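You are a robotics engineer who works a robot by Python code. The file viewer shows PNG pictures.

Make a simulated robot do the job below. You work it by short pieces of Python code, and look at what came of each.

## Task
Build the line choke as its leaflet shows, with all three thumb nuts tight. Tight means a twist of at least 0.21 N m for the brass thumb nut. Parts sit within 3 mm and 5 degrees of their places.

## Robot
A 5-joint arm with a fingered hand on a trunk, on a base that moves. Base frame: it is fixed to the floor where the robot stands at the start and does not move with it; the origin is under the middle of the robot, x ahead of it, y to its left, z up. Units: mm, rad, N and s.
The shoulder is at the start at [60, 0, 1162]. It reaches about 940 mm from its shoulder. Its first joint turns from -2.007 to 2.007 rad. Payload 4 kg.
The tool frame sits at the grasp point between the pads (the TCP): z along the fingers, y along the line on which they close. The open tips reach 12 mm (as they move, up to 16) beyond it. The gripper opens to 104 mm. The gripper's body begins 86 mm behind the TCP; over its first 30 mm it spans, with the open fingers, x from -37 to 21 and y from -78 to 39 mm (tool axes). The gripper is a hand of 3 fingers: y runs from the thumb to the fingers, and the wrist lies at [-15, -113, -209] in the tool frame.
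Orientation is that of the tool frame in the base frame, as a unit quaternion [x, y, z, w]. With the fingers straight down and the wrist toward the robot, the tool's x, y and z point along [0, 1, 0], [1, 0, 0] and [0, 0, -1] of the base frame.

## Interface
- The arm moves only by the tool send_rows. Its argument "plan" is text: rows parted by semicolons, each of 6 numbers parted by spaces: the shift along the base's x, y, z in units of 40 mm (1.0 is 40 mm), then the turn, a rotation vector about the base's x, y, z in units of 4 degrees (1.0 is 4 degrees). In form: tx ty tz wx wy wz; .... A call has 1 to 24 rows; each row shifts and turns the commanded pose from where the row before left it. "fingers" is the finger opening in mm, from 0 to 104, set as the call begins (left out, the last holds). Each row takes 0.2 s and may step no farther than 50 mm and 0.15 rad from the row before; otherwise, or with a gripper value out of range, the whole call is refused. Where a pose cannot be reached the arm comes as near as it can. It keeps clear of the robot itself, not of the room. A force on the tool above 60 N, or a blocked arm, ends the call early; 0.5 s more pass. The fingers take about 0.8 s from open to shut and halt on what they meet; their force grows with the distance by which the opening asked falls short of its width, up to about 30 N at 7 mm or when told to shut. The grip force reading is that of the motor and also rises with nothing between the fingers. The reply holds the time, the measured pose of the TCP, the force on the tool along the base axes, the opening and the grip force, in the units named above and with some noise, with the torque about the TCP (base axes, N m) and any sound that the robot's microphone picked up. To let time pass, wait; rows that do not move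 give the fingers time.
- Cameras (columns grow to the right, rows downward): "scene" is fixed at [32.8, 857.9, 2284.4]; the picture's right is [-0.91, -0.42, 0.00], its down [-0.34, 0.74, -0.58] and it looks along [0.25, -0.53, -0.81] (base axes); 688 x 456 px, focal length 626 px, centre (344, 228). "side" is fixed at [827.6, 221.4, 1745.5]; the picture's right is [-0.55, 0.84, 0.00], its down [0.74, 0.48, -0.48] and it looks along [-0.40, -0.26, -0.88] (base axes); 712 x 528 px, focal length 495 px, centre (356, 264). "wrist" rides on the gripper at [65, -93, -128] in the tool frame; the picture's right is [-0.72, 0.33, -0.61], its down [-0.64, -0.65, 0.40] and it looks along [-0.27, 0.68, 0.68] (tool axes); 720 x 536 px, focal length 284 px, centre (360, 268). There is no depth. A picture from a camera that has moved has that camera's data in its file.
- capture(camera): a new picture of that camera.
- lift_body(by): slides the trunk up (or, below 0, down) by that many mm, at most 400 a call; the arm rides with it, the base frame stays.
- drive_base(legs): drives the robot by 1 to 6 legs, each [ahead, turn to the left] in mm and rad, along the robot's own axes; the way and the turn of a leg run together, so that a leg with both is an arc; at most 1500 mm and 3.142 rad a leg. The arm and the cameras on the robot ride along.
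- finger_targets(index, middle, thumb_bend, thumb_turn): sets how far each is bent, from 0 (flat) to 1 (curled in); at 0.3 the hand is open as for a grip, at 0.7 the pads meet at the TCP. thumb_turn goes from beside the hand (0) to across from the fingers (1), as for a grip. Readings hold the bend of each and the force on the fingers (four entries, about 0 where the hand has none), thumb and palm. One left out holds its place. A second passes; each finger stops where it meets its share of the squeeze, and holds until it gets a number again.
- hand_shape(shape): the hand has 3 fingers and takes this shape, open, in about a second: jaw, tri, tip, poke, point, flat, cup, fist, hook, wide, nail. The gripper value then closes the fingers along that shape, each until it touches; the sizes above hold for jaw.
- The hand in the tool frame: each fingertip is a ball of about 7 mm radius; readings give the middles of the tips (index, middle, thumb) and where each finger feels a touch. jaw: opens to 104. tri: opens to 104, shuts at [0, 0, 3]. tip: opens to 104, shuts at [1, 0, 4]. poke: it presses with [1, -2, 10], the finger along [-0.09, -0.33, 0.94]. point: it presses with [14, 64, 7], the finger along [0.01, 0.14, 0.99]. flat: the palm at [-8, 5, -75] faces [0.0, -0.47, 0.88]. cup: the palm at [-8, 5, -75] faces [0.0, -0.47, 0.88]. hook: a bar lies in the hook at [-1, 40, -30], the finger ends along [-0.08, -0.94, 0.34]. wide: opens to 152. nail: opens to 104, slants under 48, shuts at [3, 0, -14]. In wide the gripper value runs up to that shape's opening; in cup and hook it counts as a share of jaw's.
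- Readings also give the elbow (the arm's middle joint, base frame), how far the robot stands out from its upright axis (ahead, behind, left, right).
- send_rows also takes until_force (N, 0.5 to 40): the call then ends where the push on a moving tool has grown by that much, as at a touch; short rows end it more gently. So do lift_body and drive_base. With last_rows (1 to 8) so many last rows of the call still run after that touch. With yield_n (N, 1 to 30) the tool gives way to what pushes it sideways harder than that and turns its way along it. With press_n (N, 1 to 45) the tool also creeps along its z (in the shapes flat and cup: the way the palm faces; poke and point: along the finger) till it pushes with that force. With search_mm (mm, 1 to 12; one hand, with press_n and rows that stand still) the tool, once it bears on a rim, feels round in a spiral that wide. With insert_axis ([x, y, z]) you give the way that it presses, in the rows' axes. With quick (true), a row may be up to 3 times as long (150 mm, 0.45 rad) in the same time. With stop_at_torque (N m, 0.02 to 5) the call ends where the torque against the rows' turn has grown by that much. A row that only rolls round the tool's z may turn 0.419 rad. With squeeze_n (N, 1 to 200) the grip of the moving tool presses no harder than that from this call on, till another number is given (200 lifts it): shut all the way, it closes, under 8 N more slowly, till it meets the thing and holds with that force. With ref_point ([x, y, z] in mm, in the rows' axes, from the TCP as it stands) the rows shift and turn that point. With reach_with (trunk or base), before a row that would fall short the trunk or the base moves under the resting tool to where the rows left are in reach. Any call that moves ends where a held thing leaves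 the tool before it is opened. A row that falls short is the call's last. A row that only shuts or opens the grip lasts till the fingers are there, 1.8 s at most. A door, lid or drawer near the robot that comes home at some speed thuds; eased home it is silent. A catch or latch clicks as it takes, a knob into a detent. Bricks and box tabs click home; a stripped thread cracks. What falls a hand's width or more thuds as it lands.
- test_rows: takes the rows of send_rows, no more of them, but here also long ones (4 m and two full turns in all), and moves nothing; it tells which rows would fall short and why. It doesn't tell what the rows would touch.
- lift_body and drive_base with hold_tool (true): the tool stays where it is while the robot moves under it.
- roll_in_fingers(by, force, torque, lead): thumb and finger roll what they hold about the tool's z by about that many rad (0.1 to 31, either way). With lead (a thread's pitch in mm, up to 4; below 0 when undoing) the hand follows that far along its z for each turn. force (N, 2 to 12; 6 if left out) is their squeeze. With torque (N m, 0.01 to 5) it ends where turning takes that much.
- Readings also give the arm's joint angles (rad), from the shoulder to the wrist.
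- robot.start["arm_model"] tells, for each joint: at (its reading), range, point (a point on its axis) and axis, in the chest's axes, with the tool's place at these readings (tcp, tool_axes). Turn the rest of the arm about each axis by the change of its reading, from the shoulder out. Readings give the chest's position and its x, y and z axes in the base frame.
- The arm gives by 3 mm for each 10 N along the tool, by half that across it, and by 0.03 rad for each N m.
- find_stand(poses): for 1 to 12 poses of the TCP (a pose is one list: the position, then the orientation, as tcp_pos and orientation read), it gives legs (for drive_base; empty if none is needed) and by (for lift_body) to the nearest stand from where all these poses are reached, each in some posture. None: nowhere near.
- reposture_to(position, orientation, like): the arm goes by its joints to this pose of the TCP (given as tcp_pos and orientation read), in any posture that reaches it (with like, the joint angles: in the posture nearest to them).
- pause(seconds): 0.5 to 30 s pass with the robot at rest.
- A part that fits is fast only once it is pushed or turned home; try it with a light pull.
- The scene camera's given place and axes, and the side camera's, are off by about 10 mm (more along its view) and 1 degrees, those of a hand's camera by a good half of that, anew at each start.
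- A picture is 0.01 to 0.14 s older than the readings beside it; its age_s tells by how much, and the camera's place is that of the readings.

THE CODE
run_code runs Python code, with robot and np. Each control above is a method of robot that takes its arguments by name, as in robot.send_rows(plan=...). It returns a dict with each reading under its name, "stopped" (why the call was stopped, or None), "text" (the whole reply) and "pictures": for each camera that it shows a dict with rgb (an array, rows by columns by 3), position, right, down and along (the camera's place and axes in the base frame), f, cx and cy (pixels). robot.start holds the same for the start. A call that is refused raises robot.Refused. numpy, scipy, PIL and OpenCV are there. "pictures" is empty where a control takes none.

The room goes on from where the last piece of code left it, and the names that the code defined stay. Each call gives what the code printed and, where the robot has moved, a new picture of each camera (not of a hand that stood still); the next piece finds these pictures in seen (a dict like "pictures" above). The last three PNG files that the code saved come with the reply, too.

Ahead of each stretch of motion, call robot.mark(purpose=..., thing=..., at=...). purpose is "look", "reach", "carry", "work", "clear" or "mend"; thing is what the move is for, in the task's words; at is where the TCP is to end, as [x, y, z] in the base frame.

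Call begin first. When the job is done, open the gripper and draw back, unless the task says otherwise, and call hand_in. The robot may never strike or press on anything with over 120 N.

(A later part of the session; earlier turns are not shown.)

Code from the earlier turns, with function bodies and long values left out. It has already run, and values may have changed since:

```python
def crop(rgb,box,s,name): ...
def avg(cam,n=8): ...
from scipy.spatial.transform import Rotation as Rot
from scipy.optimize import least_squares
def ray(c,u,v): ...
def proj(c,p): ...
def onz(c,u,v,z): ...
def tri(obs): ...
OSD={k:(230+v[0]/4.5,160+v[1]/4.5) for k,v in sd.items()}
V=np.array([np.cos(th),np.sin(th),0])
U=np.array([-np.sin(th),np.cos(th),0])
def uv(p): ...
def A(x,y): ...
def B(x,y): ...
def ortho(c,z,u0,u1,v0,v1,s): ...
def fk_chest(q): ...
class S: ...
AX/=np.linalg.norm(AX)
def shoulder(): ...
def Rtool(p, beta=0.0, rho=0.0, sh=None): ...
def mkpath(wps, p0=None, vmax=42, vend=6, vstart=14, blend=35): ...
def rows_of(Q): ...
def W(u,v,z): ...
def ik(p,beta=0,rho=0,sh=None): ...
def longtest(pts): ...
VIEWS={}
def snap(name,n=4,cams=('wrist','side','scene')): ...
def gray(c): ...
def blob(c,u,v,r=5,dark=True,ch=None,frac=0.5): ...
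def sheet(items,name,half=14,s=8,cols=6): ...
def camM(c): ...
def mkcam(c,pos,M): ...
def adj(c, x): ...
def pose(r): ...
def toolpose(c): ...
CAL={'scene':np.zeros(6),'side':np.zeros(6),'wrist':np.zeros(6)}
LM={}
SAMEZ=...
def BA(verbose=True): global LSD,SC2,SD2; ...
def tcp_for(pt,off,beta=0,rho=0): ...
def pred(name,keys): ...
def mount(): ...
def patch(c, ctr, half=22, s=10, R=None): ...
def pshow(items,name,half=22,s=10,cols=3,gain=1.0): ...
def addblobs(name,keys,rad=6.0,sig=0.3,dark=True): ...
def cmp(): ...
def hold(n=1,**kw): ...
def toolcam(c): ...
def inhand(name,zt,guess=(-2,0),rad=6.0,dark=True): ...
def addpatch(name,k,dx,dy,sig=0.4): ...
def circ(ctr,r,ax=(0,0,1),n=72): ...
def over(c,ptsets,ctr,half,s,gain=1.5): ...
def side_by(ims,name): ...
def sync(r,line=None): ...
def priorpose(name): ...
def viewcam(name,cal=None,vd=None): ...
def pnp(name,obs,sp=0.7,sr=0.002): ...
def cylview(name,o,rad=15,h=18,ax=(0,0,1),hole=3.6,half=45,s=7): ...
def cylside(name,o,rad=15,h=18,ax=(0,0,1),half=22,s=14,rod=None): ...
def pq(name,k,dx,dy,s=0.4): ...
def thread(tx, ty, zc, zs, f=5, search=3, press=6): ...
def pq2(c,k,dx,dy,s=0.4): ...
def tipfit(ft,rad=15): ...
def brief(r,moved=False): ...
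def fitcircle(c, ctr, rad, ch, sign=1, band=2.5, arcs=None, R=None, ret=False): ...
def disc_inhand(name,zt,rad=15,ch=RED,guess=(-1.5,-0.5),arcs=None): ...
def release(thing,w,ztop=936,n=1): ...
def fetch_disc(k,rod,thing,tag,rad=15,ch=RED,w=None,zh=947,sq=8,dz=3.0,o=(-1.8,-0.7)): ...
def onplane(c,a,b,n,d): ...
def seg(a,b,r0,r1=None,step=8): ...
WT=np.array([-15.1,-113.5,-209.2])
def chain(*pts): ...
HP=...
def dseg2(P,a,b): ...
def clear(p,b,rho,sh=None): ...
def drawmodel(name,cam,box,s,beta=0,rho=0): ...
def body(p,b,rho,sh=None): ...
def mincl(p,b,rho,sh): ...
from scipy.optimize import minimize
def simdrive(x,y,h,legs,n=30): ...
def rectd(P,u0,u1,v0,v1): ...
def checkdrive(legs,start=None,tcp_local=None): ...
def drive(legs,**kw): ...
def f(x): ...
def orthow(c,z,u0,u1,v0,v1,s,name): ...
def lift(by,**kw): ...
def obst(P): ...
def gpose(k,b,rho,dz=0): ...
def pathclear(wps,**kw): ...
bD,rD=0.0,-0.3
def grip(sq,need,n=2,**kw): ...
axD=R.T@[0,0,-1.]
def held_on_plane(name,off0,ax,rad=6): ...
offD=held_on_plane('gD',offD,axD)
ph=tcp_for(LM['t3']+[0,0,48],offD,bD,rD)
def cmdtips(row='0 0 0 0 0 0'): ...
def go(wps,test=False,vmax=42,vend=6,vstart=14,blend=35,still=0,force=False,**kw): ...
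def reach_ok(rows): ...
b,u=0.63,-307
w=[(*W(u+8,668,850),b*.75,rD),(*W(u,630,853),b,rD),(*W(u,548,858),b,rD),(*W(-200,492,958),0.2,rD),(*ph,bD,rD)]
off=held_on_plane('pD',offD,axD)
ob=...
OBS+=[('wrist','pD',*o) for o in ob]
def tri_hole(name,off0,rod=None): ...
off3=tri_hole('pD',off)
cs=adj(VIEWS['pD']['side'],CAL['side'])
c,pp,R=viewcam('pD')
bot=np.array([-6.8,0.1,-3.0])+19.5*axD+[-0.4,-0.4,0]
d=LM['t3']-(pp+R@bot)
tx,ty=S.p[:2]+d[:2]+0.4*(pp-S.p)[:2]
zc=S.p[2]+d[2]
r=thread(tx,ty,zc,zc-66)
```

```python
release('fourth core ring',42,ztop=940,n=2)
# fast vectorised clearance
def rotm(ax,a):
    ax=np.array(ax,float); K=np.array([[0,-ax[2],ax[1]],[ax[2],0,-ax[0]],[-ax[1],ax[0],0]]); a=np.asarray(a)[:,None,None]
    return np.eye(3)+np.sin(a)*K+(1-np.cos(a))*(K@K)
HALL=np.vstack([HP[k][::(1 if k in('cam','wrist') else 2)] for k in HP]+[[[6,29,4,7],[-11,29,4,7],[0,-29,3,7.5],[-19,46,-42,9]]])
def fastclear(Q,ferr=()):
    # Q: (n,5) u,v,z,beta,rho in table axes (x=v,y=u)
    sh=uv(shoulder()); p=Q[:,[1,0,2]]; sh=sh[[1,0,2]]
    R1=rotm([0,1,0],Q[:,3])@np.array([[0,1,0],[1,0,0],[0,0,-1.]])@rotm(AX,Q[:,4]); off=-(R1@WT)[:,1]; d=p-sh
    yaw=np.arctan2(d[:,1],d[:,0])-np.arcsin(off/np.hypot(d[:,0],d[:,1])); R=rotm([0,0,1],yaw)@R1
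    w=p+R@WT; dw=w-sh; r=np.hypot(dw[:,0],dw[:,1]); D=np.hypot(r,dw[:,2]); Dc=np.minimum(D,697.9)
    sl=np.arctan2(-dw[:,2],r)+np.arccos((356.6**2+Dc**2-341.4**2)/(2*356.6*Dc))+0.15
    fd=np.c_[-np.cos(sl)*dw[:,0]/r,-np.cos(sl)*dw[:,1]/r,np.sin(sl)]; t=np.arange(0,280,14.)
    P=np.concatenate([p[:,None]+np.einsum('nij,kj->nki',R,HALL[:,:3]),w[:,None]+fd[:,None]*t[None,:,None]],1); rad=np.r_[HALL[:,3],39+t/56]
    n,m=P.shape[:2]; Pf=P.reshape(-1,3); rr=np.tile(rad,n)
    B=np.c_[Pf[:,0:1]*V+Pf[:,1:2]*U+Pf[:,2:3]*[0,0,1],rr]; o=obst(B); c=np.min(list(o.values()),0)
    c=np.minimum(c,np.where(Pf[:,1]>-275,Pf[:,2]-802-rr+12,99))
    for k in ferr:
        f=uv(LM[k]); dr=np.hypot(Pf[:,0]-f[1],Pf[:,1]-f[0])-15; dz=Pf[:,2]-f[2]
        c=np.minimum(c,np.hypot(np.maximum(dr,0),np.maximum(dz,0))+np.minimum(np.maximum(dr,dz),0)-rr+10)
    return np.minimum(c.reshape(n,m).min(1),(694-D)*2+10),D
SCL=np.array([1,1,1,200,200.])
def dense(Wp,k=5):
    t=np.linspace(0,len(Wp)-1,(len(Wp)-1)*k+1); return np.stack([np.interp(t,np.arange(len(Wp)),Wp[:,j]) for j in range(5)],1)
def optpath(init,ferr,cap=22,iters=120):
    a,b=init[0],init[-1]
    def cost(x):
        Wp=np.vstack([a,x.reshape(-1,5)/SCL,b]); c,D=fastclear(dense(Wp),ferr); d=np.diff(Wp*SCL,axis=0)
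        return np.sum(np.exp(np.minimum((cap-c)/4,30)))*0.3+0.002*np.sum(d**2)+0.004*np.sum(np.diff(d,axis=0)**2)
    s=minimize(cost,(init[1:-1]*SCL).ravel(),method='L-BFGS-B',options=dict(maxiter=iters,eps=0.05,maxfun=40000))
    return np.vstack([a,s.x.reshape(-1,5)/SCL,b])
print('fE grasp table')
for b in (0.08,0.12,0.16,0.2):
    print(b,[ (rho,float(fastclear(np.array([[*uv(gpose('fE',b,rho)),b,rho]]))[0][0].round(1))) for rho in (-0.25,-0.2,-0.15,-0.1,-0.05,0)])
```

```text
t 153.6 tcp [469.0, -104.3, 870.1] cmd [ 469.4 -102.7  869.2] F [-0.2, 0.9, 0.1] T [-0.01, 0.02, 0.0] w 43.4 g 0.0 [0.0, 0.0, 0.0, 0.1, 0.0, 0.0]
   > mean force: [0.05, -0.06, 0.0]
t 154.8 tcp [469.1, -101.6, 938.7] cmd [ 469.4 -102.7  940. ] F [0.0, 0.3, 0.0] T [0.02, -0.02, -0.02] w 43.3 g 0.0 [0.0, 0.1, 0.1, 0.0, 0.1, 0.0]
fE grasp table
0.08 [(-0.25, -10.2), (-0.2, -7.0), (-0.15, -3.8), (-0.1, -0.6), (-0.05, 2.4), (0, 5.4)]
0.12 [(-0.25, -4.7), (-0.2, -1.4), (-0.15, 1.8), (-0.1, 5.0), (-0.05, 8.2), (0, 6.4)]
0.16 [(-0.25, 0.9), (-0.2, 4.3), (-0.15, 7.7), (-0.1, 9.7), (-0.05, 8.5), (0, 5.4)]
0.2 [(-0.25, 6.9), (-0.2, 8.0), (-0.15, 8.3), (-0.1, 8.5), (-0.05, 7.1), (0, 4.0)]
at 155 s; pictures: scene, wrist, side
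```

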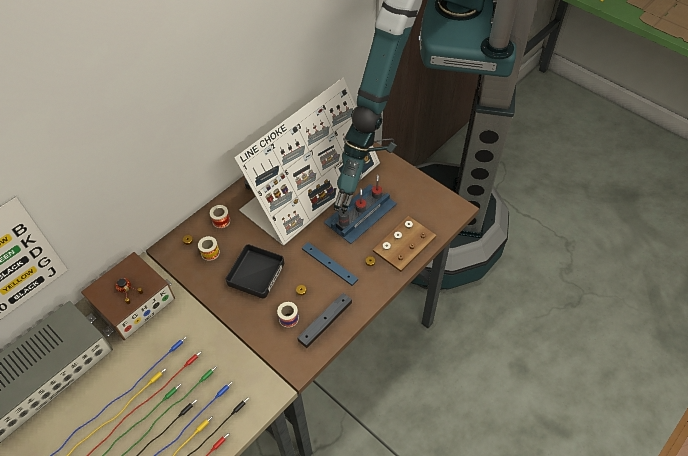

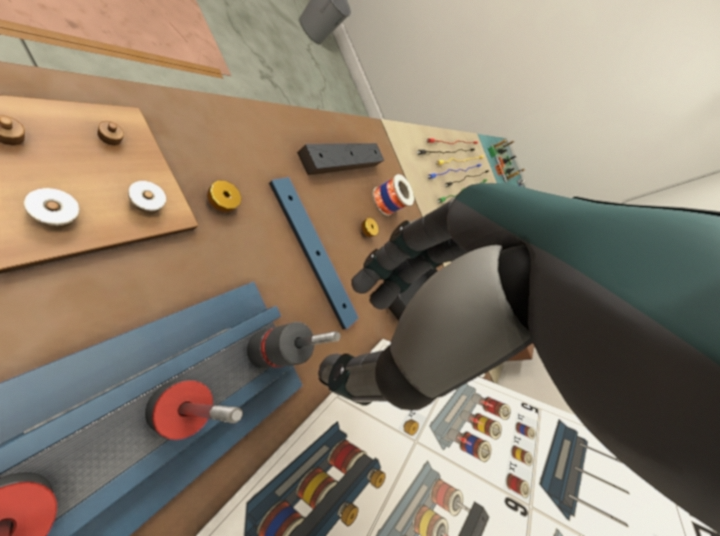

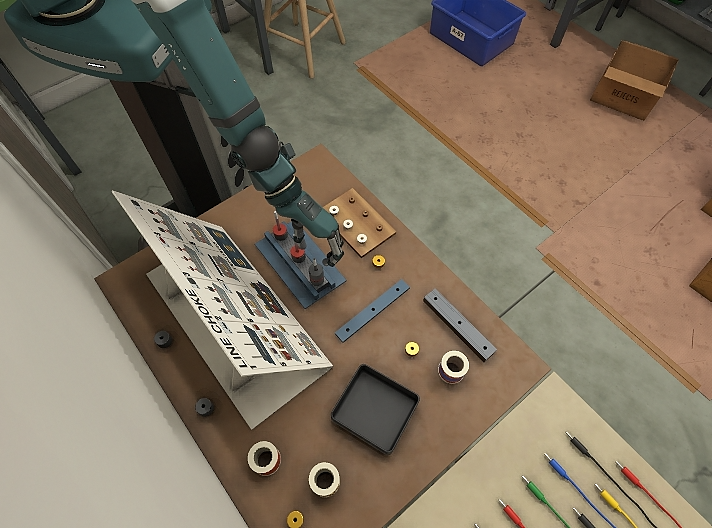

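```python
for k in ('fD','fE','fF'): OBS.append(('side',None,k,*OSD[k],0.25))
SAMEZ[0]+=['fD','fE','fF']
addblobs('hD',['fD']); 
for n in ('c1','hD','gD'): addblobs(n,['fE'],rad=7,sig=0.4)
addblobs('hD',['fF'],rad=7,sig=0.6); addblobs('gD',['fF'],rad=7,sig=0.6)
OBS+=[('wrist','p1','Ltr',545.5,110,1),('wrist','q1','Ltr',548.5,95,1),('wrist','c0','Ltr',600.5,73,1),('wrist','c1','Lbr',31.5,154,1)]
import time; t=time.time(); BA(); print(time.time()-t)
for k in ['fD','fE','fF','Ltr','t1','t2','t3']: print(k,uv(LM[k]),LSD[k])
bE,rE=0.16,-0.1
gE=np.r_[uv(gpose('fE',bE,rE)),bE,rE]
ent=np.array([-305,690,853,0.55,-0.3])
init=np.array([ent,[-275,765,850,0.45,-0.4],[-215,800,840,0.35,-0.55],[-165,810,835,0.35,-0.6],[-120,810,835,0.33,-0.55],[-85,806,842,0.36,-0.45],[-55,803,843,0.3,-0.3],[gE[0],gE[1],833,0.2,-0.15],gE])
t=time.time(); PE=optpath(init,['fE']); print(time.time()-t); print(PE); c_,D_=fastclear(dense(PE),['fE']); print(c_.round()); print(fastclear(dense(PE))[0].round())
```

```text
fD [337.02 332.93] d [-0.46  0.96]
fE [383.59 119.44] d [-0.91  0.74]
fE [369.67 169.61] d [-0.89  1.81]
fE [392.48 153.53] d [-0.59  2.15]
fF [380.59  83.68] d [-11.03   4.77]
fF [396.74  68.68] d [-12.04   6.07]
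cost 113.3 n 476
scene [13.99 -0.07 -5.91] [-0.23 -0.3   0.89] sd [4.7  5.34 2.47] [0.17 0.15 0.08]
side [ -2.22  -2.22 -14.29] [0.45 0.24 0.11] sd [2.51 2.52 1.22] [0.13 0.13 0.07]
wrist [-1.22  2.86  7.38] [0.06 0.19 0.1 ] sd [0.54 0.39 0.52] [0.07 0.08 0.07]
  big ('wrist', 'hD', 'fF', array([ 9.04, -1.43]), 0.6)
  big ('wrist', 'gD', 'fF', array([10.11, -2.26]), 0.6)
8.270004272460938
fD [-195.62  804.38  820.41] [0.52 0.41 0.77]
fE [-43.18 803.88 820.52] [0.55 0.6  0.77]
fF [124.74 808.01 820.14] [0.69 0.83 0.79]
Ltr [-206.62  718.93 1065.01] [0.74 0.81 0.86]
t1 [-89.82 481.16 915.62] [0.28 0.28 0.76]
t2 [-19.73 483.   915.61] [0.25 0.22 0.77]
t3 [ 50.33 484.81 915.59] [0.28 0.24 0.77]
31.16821575164795
[[-305.    690.    853.      0.55   -0.3 ]
 [-269.91  741.52  846.46    0.45   -0.4 ]
 [-230.46  785.64  839.62    0.36   -0.49]
 [-183.45  812.11  834.3     0.31   -0.59]
 [-132.22  818.19  838.39    0.28   -0.65]
 [ -85.07  819.31  850.23    0.29   -0.65]
 [ -49.1   817.09  848.67    0.3    -0.55]
 [ -36.42  809.87  831.72    0.26   -0.37]
 [ -41.21  802.26  815.25    0.16   -0.1 ]]
[41. 36. 35. 34. 33. 32. 31. 29. 27. 27. 27. 24. 22. 22. 22. 22. 21. 19. 18. 19. 20. 20. 19. 19. 18. 18. 17. 17. 16. 16. 16. 16. 16. 16. 16. 16. 16. 15. 13.
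 12.  9.]
[41. 36. 35. 34. 33. 32. 31. 29. 27. 27. 27. 24. 22. 22. 22. 22. 21. 19. 18. 19. 20. 20. 19. 19. 18. 18. 17. 17. 16. 16. 16. 16. 16. 16. 16. 16. 16. 15. 13.
 12.  9.]
at 155 s; pictures: none, as the robot has not moved
```

```python
OBS[:]=[o for o in OBS if not (o[2]=='fF' and o[0]=='wrist')]
for n,(a,b) in (('hD',(391.0,80.8)),): pass
OBS.append(('wrist','hD','fF',*blob(VIEWS['hD']['wrist'],391.3,80.5,2.5),1.5)); print(OBS[-1])
BA()
for k in ['fD','fE','fF','Ltr','t1','t2','t3']: print(k,uv(LM[k]),LSD[k])
PE[-1]=np.r_[uv(gpose('fE',bE,rE)),bE,rE]; print(PE[-1])
def toW(Pth): return [(*W(*q[:3]),q[3],q[4]) for q in Pth]
AROUND=[(*W(-200,492,958),0.2,-0.3),(*W(-307,548,858),0.63,-0.3),(*W(-308,630,853),0.63,-0.3)]
w=[(*W(0,486,955),0.02,-0.3)]+AROUND+toW(PE[:5])
pathclear(w,blend=40); go(w,test=True,blend=40,vmax=36)
robot.mark(purpose='reach',thing='fifth core ring, behind the leaflet',at=list(map(float,gpose('fE',bE,rE))))
r=go(w,blend=40,vmax=36,vend=4)
v=snap('e0',cams=('wrist','side'))
crop(v['side']['rgb'],(40,100,240,380),4,'a.png')
```

```text
('wrist', 'hD', 'fF', 390.57465169790703, 79.62174927626573, 1.5)
cost 38.4 n 474
scene [12.13 -0.44 -5.3 ] [-0.25 -0.23  0.84] sd [4.66 5.34 2.46] [0.17 0.15 0.08]
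side [ -0.52  -0.91 -13.57] [0.52 0.15 0.13] sd [2.51 2.51 1.23] [0.13 0.13 0.07]
wrist [-0.82  2.4   7.5 ] [-0.07  0.07  0.02] sd [0.54 0.38 0.53] [0.07 0.08 0.06]
fD [-195.71  804.24  820.6 ] [0.5  0.41 0.77]
fE [-44.15 803.47 820.54] [0.51 0.57 0.76]
fF [125.8  807.36 820.6 ] [0.64 0.77 0.77]
Ltr [-206.43  718.88 1064.38] [0.74 0.81 0.86]
t1 [-89.85 481.13 915.78] [0.28 0.28 0.77]
t2 [-19.78 482.98 915.77] [0.24 0.22 0.77]
t3 [ 50.26 484.75 915.76] [0.27 0.24 0.77]
[-42.19 801.86 815.27   0.16  -0.1 ]
min ((14.9, 'palm-leaf'), [-308.0, 621.0, 854.0], 345) D 322 519
25 rows ok
t 160.1 tcp [736.5, -383.6, 836.1] cmd [ 735.  -383.4  836.1] F [-0.4, -0.5, 1.0] T [0.01, -0.02, 0.01] w 43.3 g 0.1 [0.0, 0.1, 0.1, 0.1, 0.0, 0.0]
t 160.5 tcp [736.6, -379.6, 838.0] cmd [ 736.6 -379.9  838.4] F [0.0, -0.1, -0.1] T [-0.04, -0.05, -0.04] w 43.3 g 0.1 [0.0, 0.0, 0.1, 0.0, 0.0, 0.1]
at 161 s; pictures: scene, wrist, side, a.png
```

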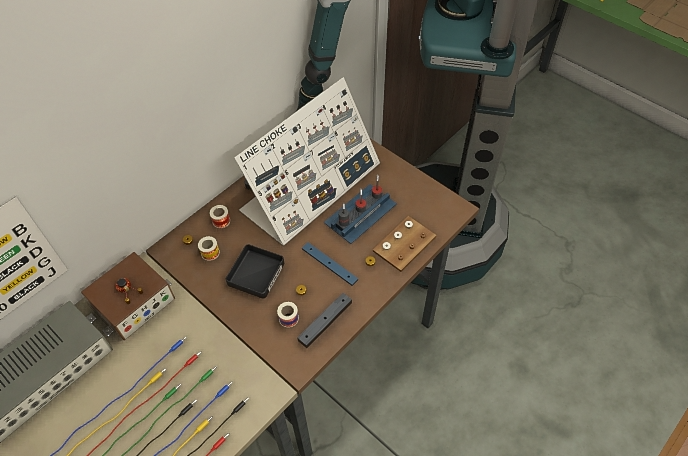

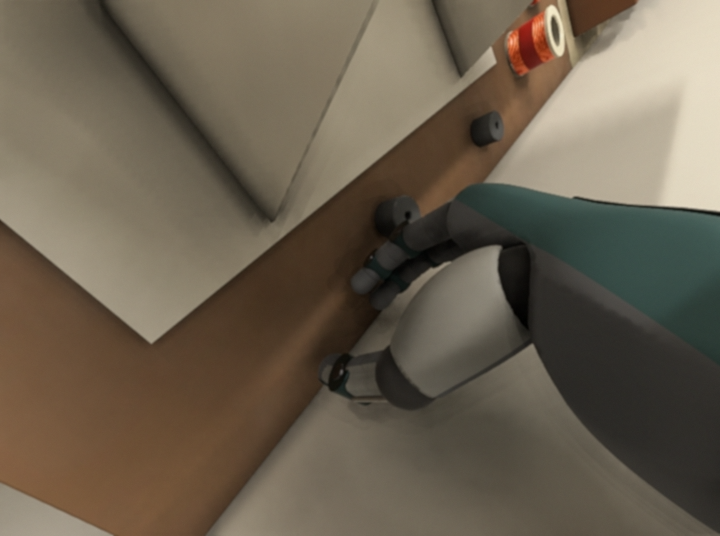

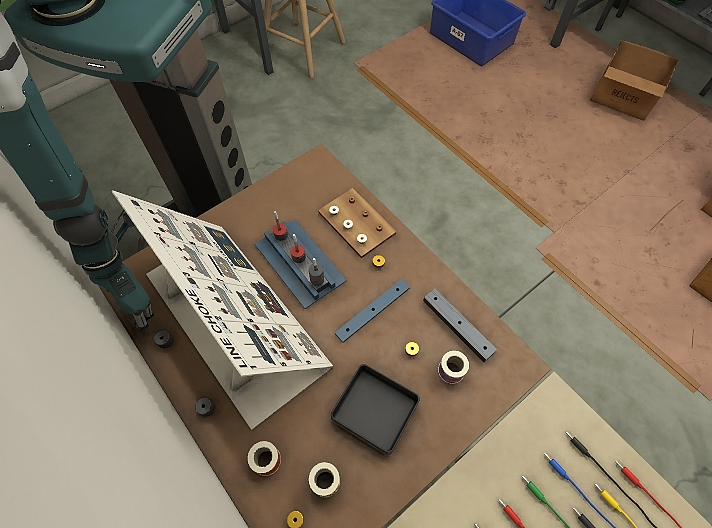

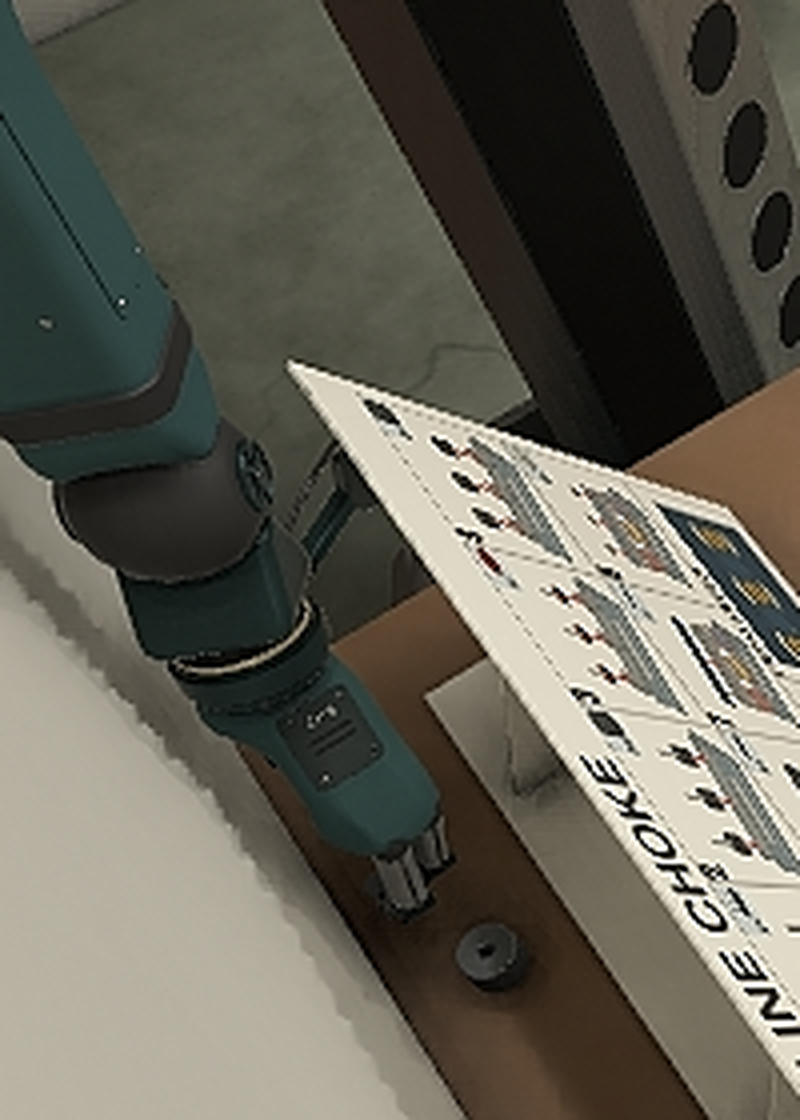

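```python
addblobs('e0',['fE'],rad=5,sig=0.6)
r=go(toW(PE[5:8]),blend=20,vmax=16,vstart=8,vend=4)
v=snap('hE',cams=('wrist','side')); c,pp,R=viewcam('hE'); print(pp-S.p)
pshow([(c,LM[k],[3.3,15],k) for k in ['fE','fF']],'a.png',gain=1.8,half=25,s=8)
crop(v['side']['rgb'],(40,100,240,380),4,'b.png')
```

```text
fE [407.25 217.13] d [0.65 1.22]
t 163.0 tcp [758.3, -286.3, 831.1] cmd [ 758.5 -286.2  831.4] F [0.0, -0.7, 0.0] T [-0.01, -0.01, -0.01] w 43.3 g 0.1 [0.0, 0.1, 0.1, 0.0, 0.0, 0.1]
[ 0.29 -0.03 -0.55]
at 163 s; pictures: scene, wrist, side, a.png, b.png
```

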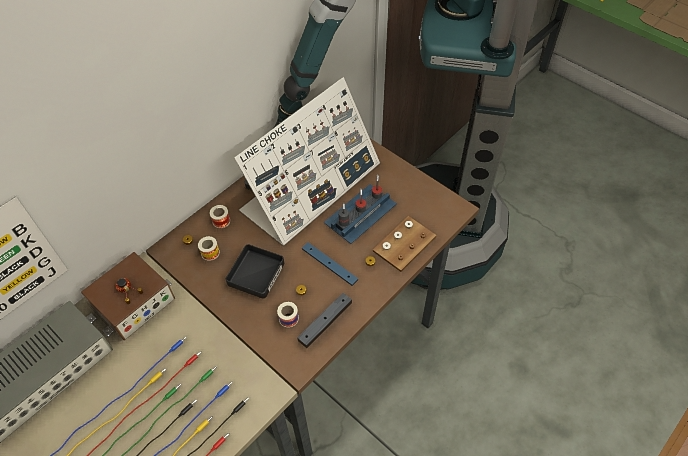

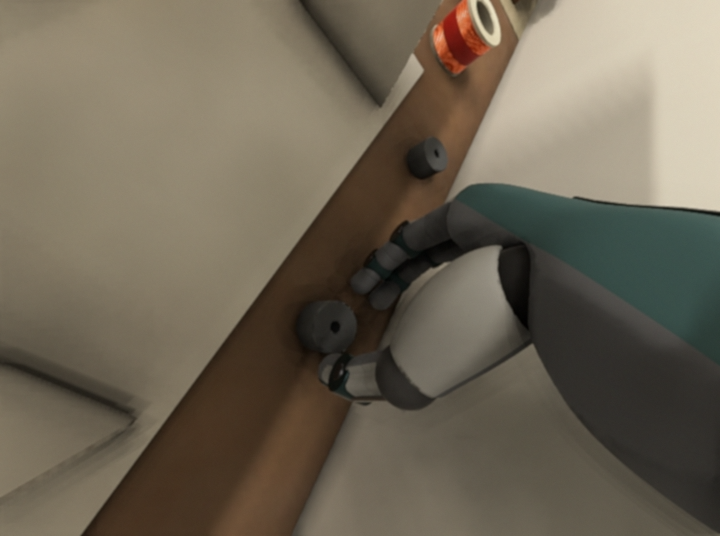

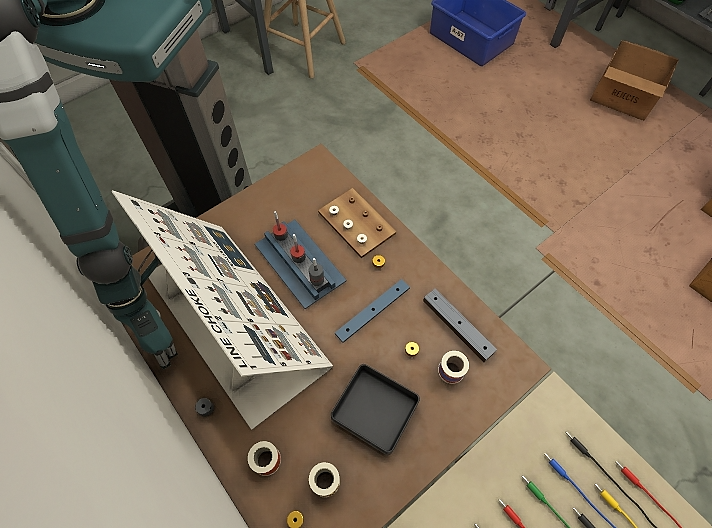

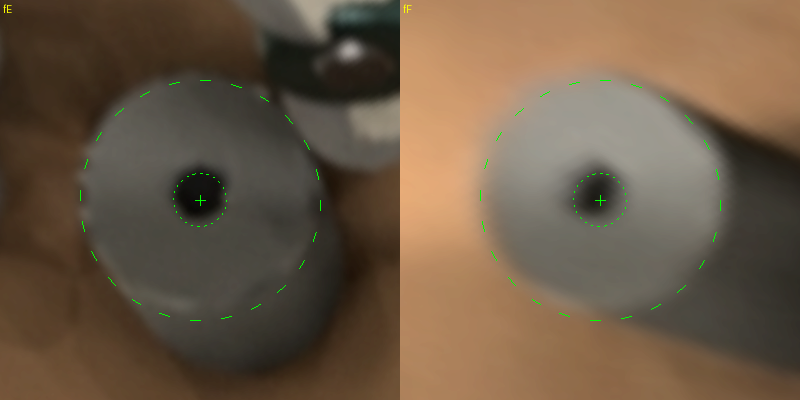

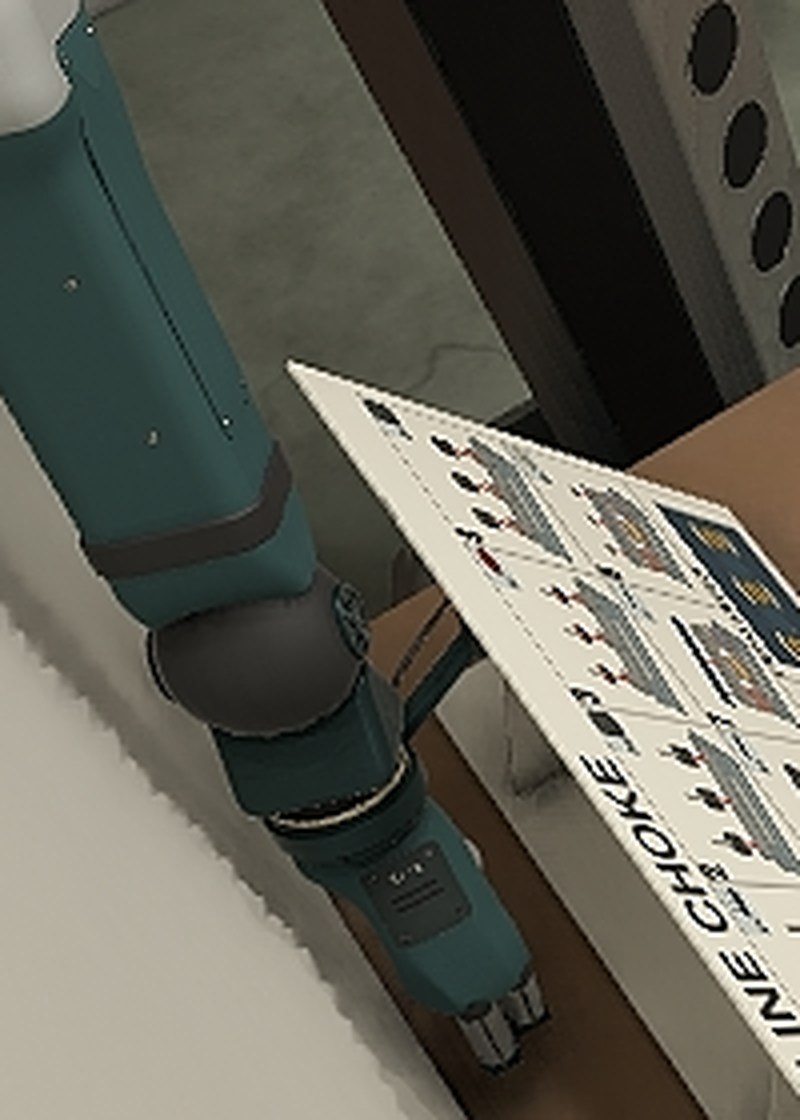

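```python
addblobs('hE',['fE']); addblobs('hE',['fF'],rad=5,sig=0.4)
LM['fE']=LM['fE']+V*0.4
pg=gpose('fE',bE,rE,2.2); PE[-1]=np.r_[uv(pg),bE,rE]
r=go(toW(PE[-1:]),vmax=9,vstart=6,vend=4,until_force=4)
assert not r['stopped']
r=grip(18,9,n=3)
v=snap('gE',cams=('wrist',)); c,pp,R=viewcam('gE')
offE=R.T@(LM['fE']-pp); axE=R.T@[0,0,-1.]; print(offE,axE); offE=held_on_plane('gE',offE,axE); print(offE)
side_by([cylview('gE',offE,h=19.5,ax=axE)],'a.png')
```

```text
fE [335.09 326.88] d [0.95 0.61]
fF [436.37 153.21] d [0.61 0.13]
t 165.1 tcp [748.7, -288.8, 816.4] cmd [ 749.5 -289.3  817.1] F [-1.2, 0.6, -0.8] T [0.0, 0.01, 0.02] w 43.3 g 0.0 [0.1, 0.0, 0.0, 0.0, 0.0, 0.0]
t 167.2 tcp [749.3, -288.5, 816.6] cmd [ 749.5 -289.3  817.1] F [-0.6, -0.3, -0.3] T [-0.01, 0.0, -0.01] w 23.1 g 12.2 [6.3, 3.4, 0.0, 0.0, 9.3, 0.1]
   > mean force: [0.06, -0.01, -0.04]
   > touch: [[4.3, 9.5, 3.9], [-9.9, 9.7, 4.0], [-2.1, -18.2, 1.6]]
[[6.3, 14.2, 3.2], [-11.1, 14.9, 3.3], [-0.1, -22.6, 2.8]]
[-2.39 -2.05 -3.27] [0.05 0.16 0.99]
[-4.14 -4.2  -2.84]
at 167 s; pictures: scene, wrist, side, a.png
```

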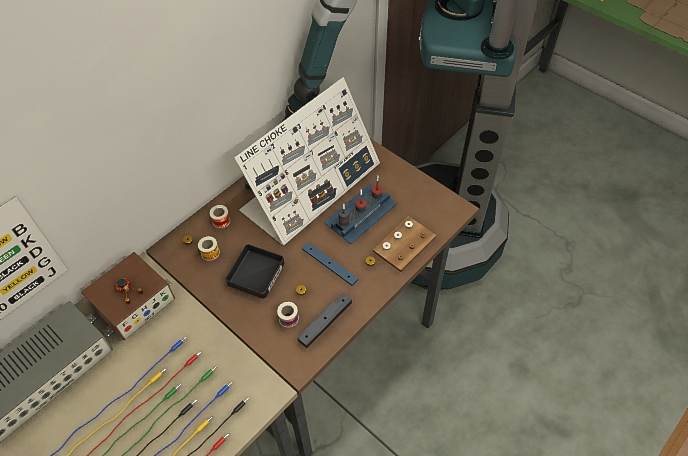

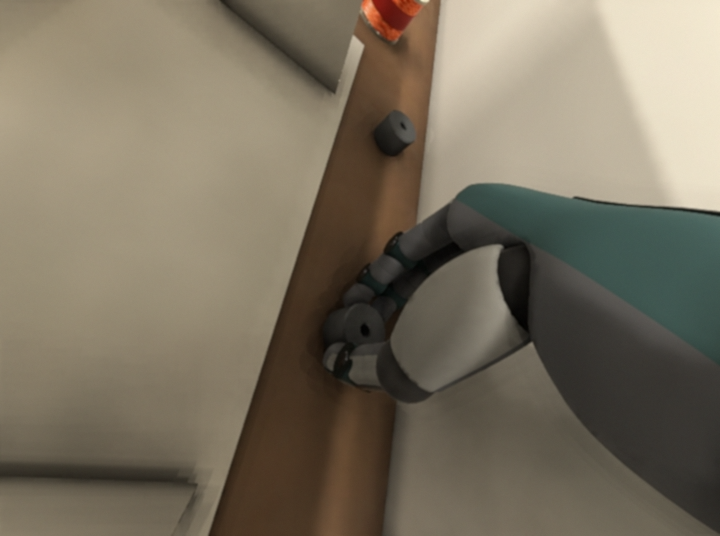

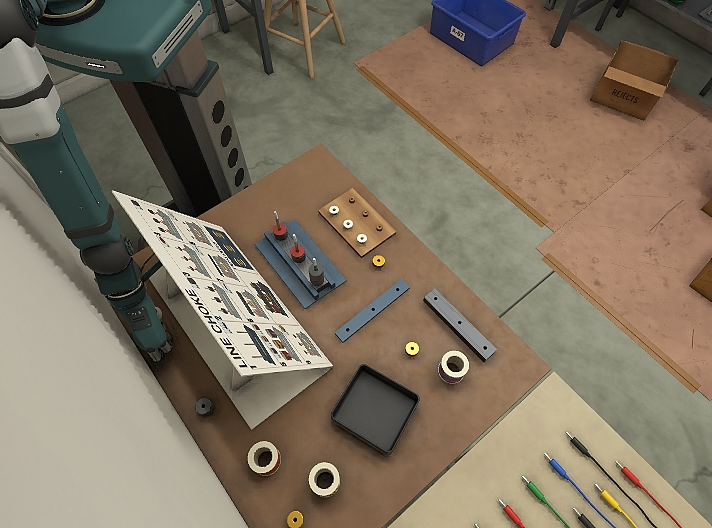

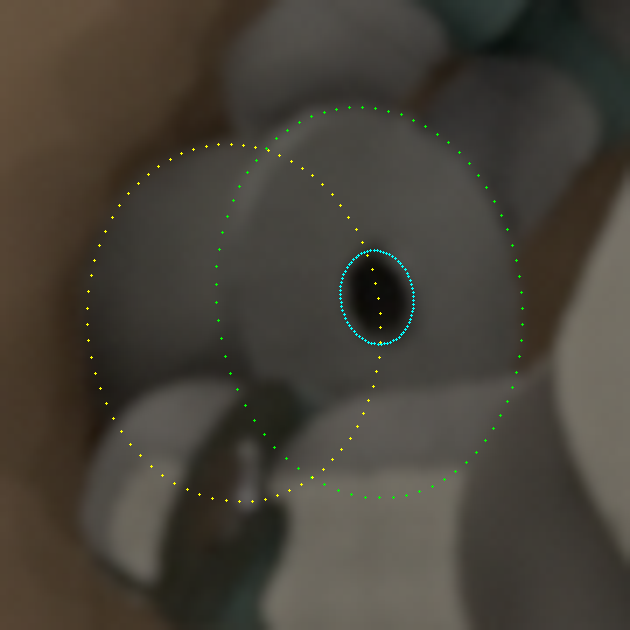

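```python
ph=tcp_for(LM['t2']+[0,0,48],offE,bE,rE)
robot.mark(purpose='carry',thing='fifth core ring onto the middle rod',at=[float(ph[0]),float(ph[1]),867])
r=go(toW(PE[-2:2:-1]),blend=20,vmax=20,vstart=6,vend=12,squeeze_n=15); print(r['fingertips'])
v=snap('gE2',cams=('wrist',)); o2=held_on_plane('gE2',offE,axE); print(o2)
side_by([cylview('gE',offE,h=19.5,ax=axE),cylview('gE2',o2,h=19.5,ax=axE)],'a.png')
```

```text
t 170.4 tcp [713.8, -424.2, 835.2] cmd [ 714.9 -426.7  834.3] F [0.0, -0.3, -1.3] T [0.0, -0.03, 0.0] w 21.5 g 15.1 [8.1, 5.7, 0.0, 0.0, 12.7, 0.1]
   > touch: [[4.6, 8.8, 3.9], [-9.0, 10.2, 4.0], [-1.2, -16.7, 2.9]]
[[6.2, 13.4, 4.2], [-11.6, 14.4, 4.0], [0.0, -21.8, 3.4]]
[-4.07 -3.77 -2.92]
at 170 s; pictures: scene, wrist, side, a.png
```

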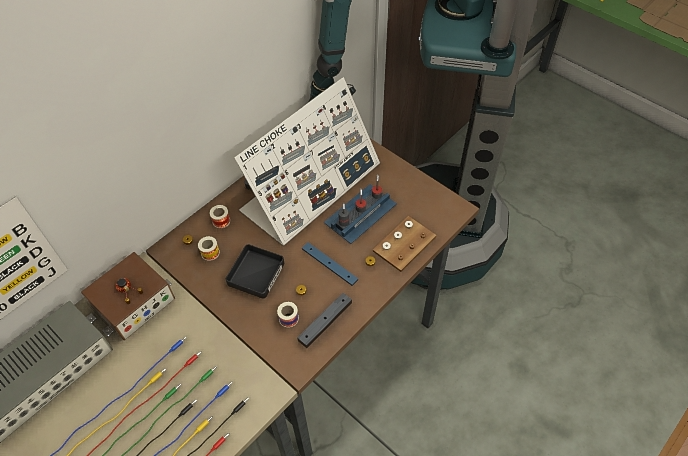

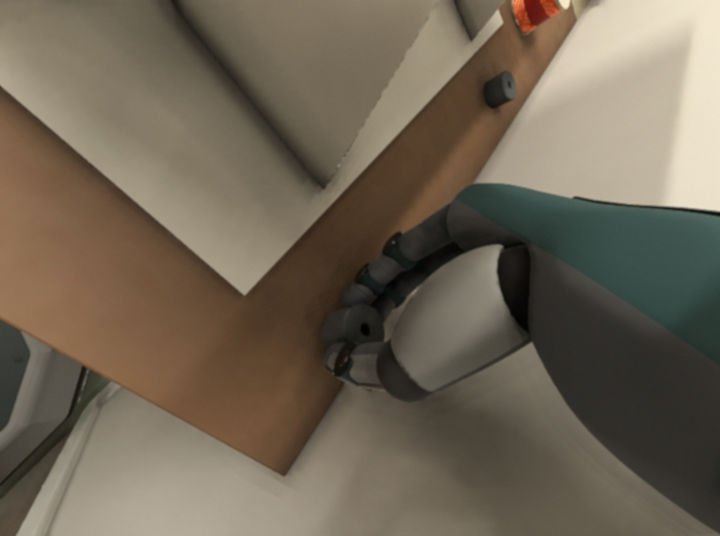

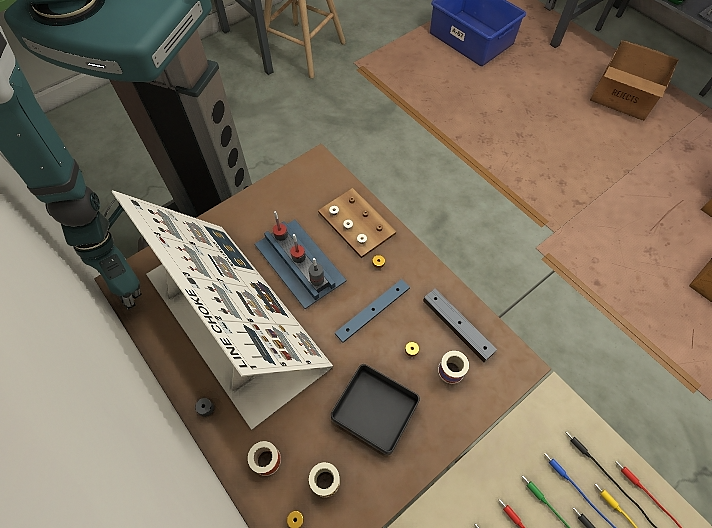

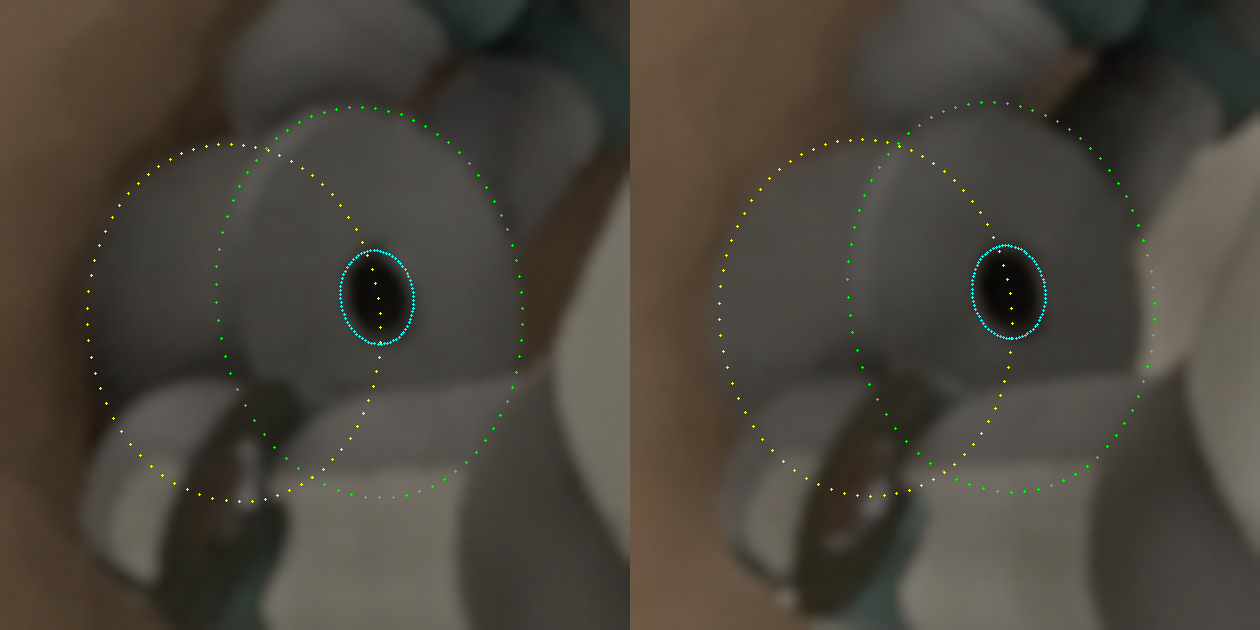

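```python
w=toW(PE[2::-1])+AROUND[::-1]+[(*ph,bE,rE)]
pathclear(w,blend=40)
r=go(w,blend=40,vmax=42,vend=3,still=1); print(r['fingertips'])
v=snap('pE',cams=('wrist','side','scene')); c,pp,R=viewcam('pE'); off=held_on_plane('pE',offE,axE); print(off,pp-S.p,pp+R@(off+19.5*axE)-LM['t2'])
pshow([(c,LM[k],[2.2,3],k) for k in ['t1','t2','t3','b2','b3','n1']],'a.png',gain=1.2,half=16,cols=3)
off3=tri_hole('pE',off); print(off3)
side_by([cylview('pE',off3,h=19.5,ax=axE),cylside('pE',off3,h=19.5,ax=axE,rod='t2')],'b.png')
```

```text
min ((15.0, 'palm-leaf'), [-308.0, 618.0, 854.0], 345) D 322 486
t 175.0 tcp [448.0, -162.5, 959.6] cmd [ 449.1 -165.   960. ] F [0.2, 1.1, -0.2] T [0.0, -0.01, 0.0] w 21.1 g 14.9 [7.2, 5.6, 0.1, 0.0, 11.7, 0.1]
   > touch: [[5.8, 9.8, 3.1], [-10.9, 10.4, 3.9], [-0.7, -17.3, 2.6]]
[[6.2, 13.4, 4.2], [-11.0, 14.9, 3.5], [0.0, -21.8, 3.4]]
[-4.06 -3.72 -2.92] [-0.45  1.7  -0.27] [-0.46  2.18 28.11]
side d [0.55 0.16]
res [-0.17 -0.77 -1.73  0.22]
[-4.13 -3.35 -2.61]
at 175 s; pictures: scene, wrist, side, a.png, b.png
```

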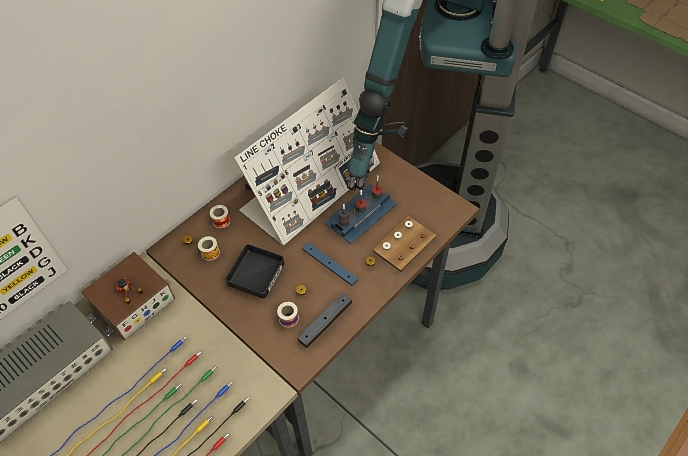

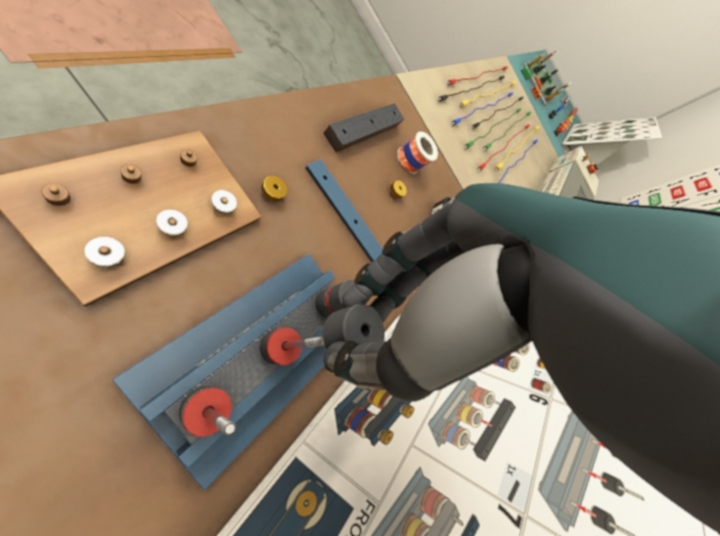

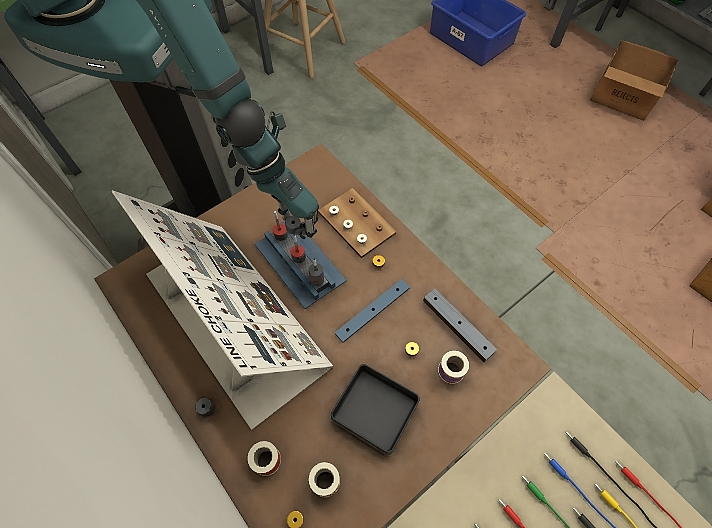

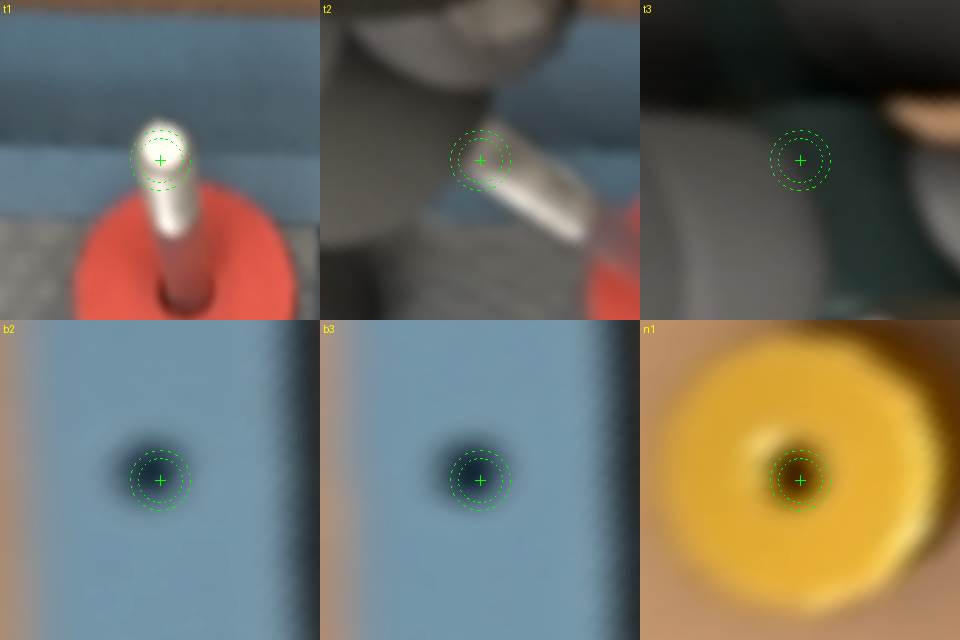

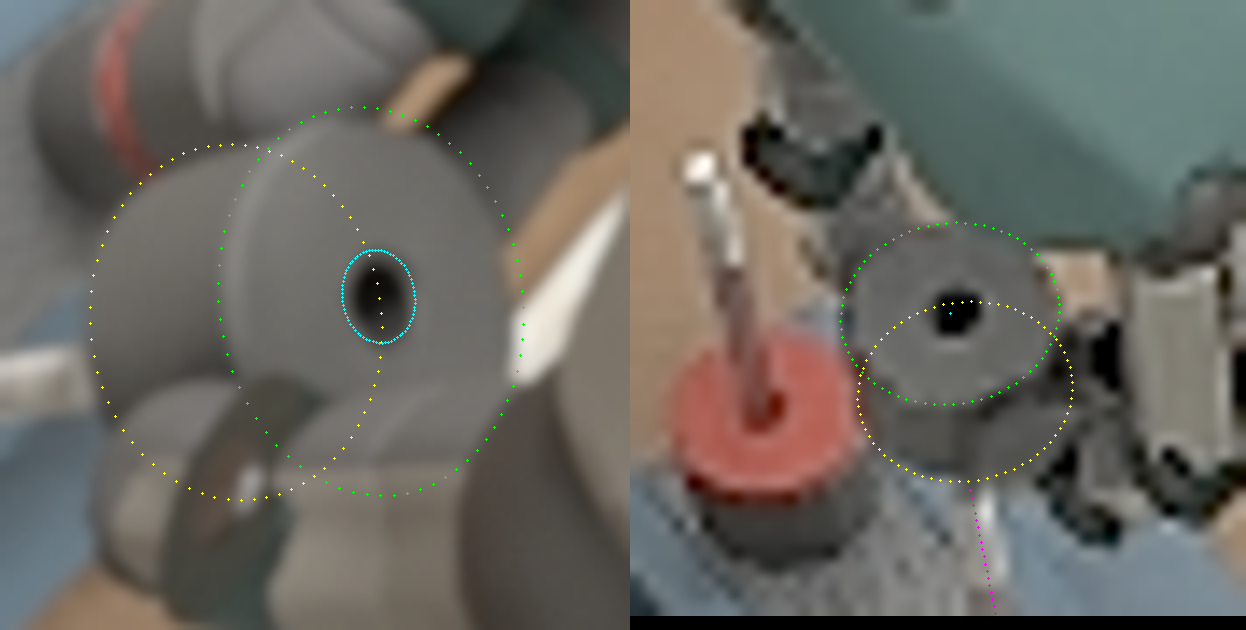

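```python
ob=[pq('pE','t1',0.2,1.1),pq('pE','t2',0.6,1.0,0.7),pq('pE','b2',-0.5,0.6,0.4),pq('pE','b3',-0.6,0.6,0.4),pq('pE','n1',-0.4,0.6,0.4)]
pnp('pE',ob); OBS+=[('wrist','pE',*o) for o in ob]
off3=tri_hole('pE',off); print(off3)
c,pp,R=viewcam('pE'); bot=(off+off3)/2+19.5*axE+[-0.1,-0.4,0]
d=LM['t2']-(pp+R@bot); print(pp-S.p,d)
tx,ty=S.p[:2]+d[:2]+0.4*(pp-S.p)[:2]; zc=S.p[2]+d[2]; print(tx,ty,zc)
r=thread(tx,ty,zc,zc-66)
```

```text
pnp [-0.77  0.54 -0.39] [-0.06 -0.01 -0.02] res [-0.35 -0.28  0.77 -0.77  0.06  0.33 -0.25  0.15 -0.33  0.24]
side d [0.05 0.22]
res [-0.01 -0.03 -0.07  0.01]
[-4.25 -3.46 -2.59]
[-1.21  2.24 -0.66] [  1.05  -2.4  -27.61]
449.69563042728373 -166.49336035734697 932.3643386218415
t 176.0 tcp [448.5, -164.7, 935.4] cmd [ 449.7 -166.5  936.4] F [0.4, 0.6, -1.1] T [0.05, -0.02, 0.04] w 21.1 g 15.8 [7.1, 5.5, 0.1, 0.1, 11.8, 0.0]
   > touch: [[4.6, 9.4, 4.8], [-10.2, 10.3, 4.2], [-0.5, -17.0, 1.7]]
t 179.8 tcp [447.6, -165.1, 870.0] cmd [ 449.7 -166.5  870. ] F [-1.0, 0.4, 2.1] T [0.03, 0.02, 0.01] w 22.2 g 15.0 [7.8, 5.6, 0.0, 0.0, 12.2, 0.1]
   > touch: [[5.1, 8.2, 3.8], [-8.9, 9.5, 2.4], [-1.0, -17.9, 2.7]]
   > stopped in row 16: the force on the tool changed by as much as was asked; the commanded pose now lies on the row's line, as far along as the tool got
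at 180 s; pictures: scene, wrist, side
```

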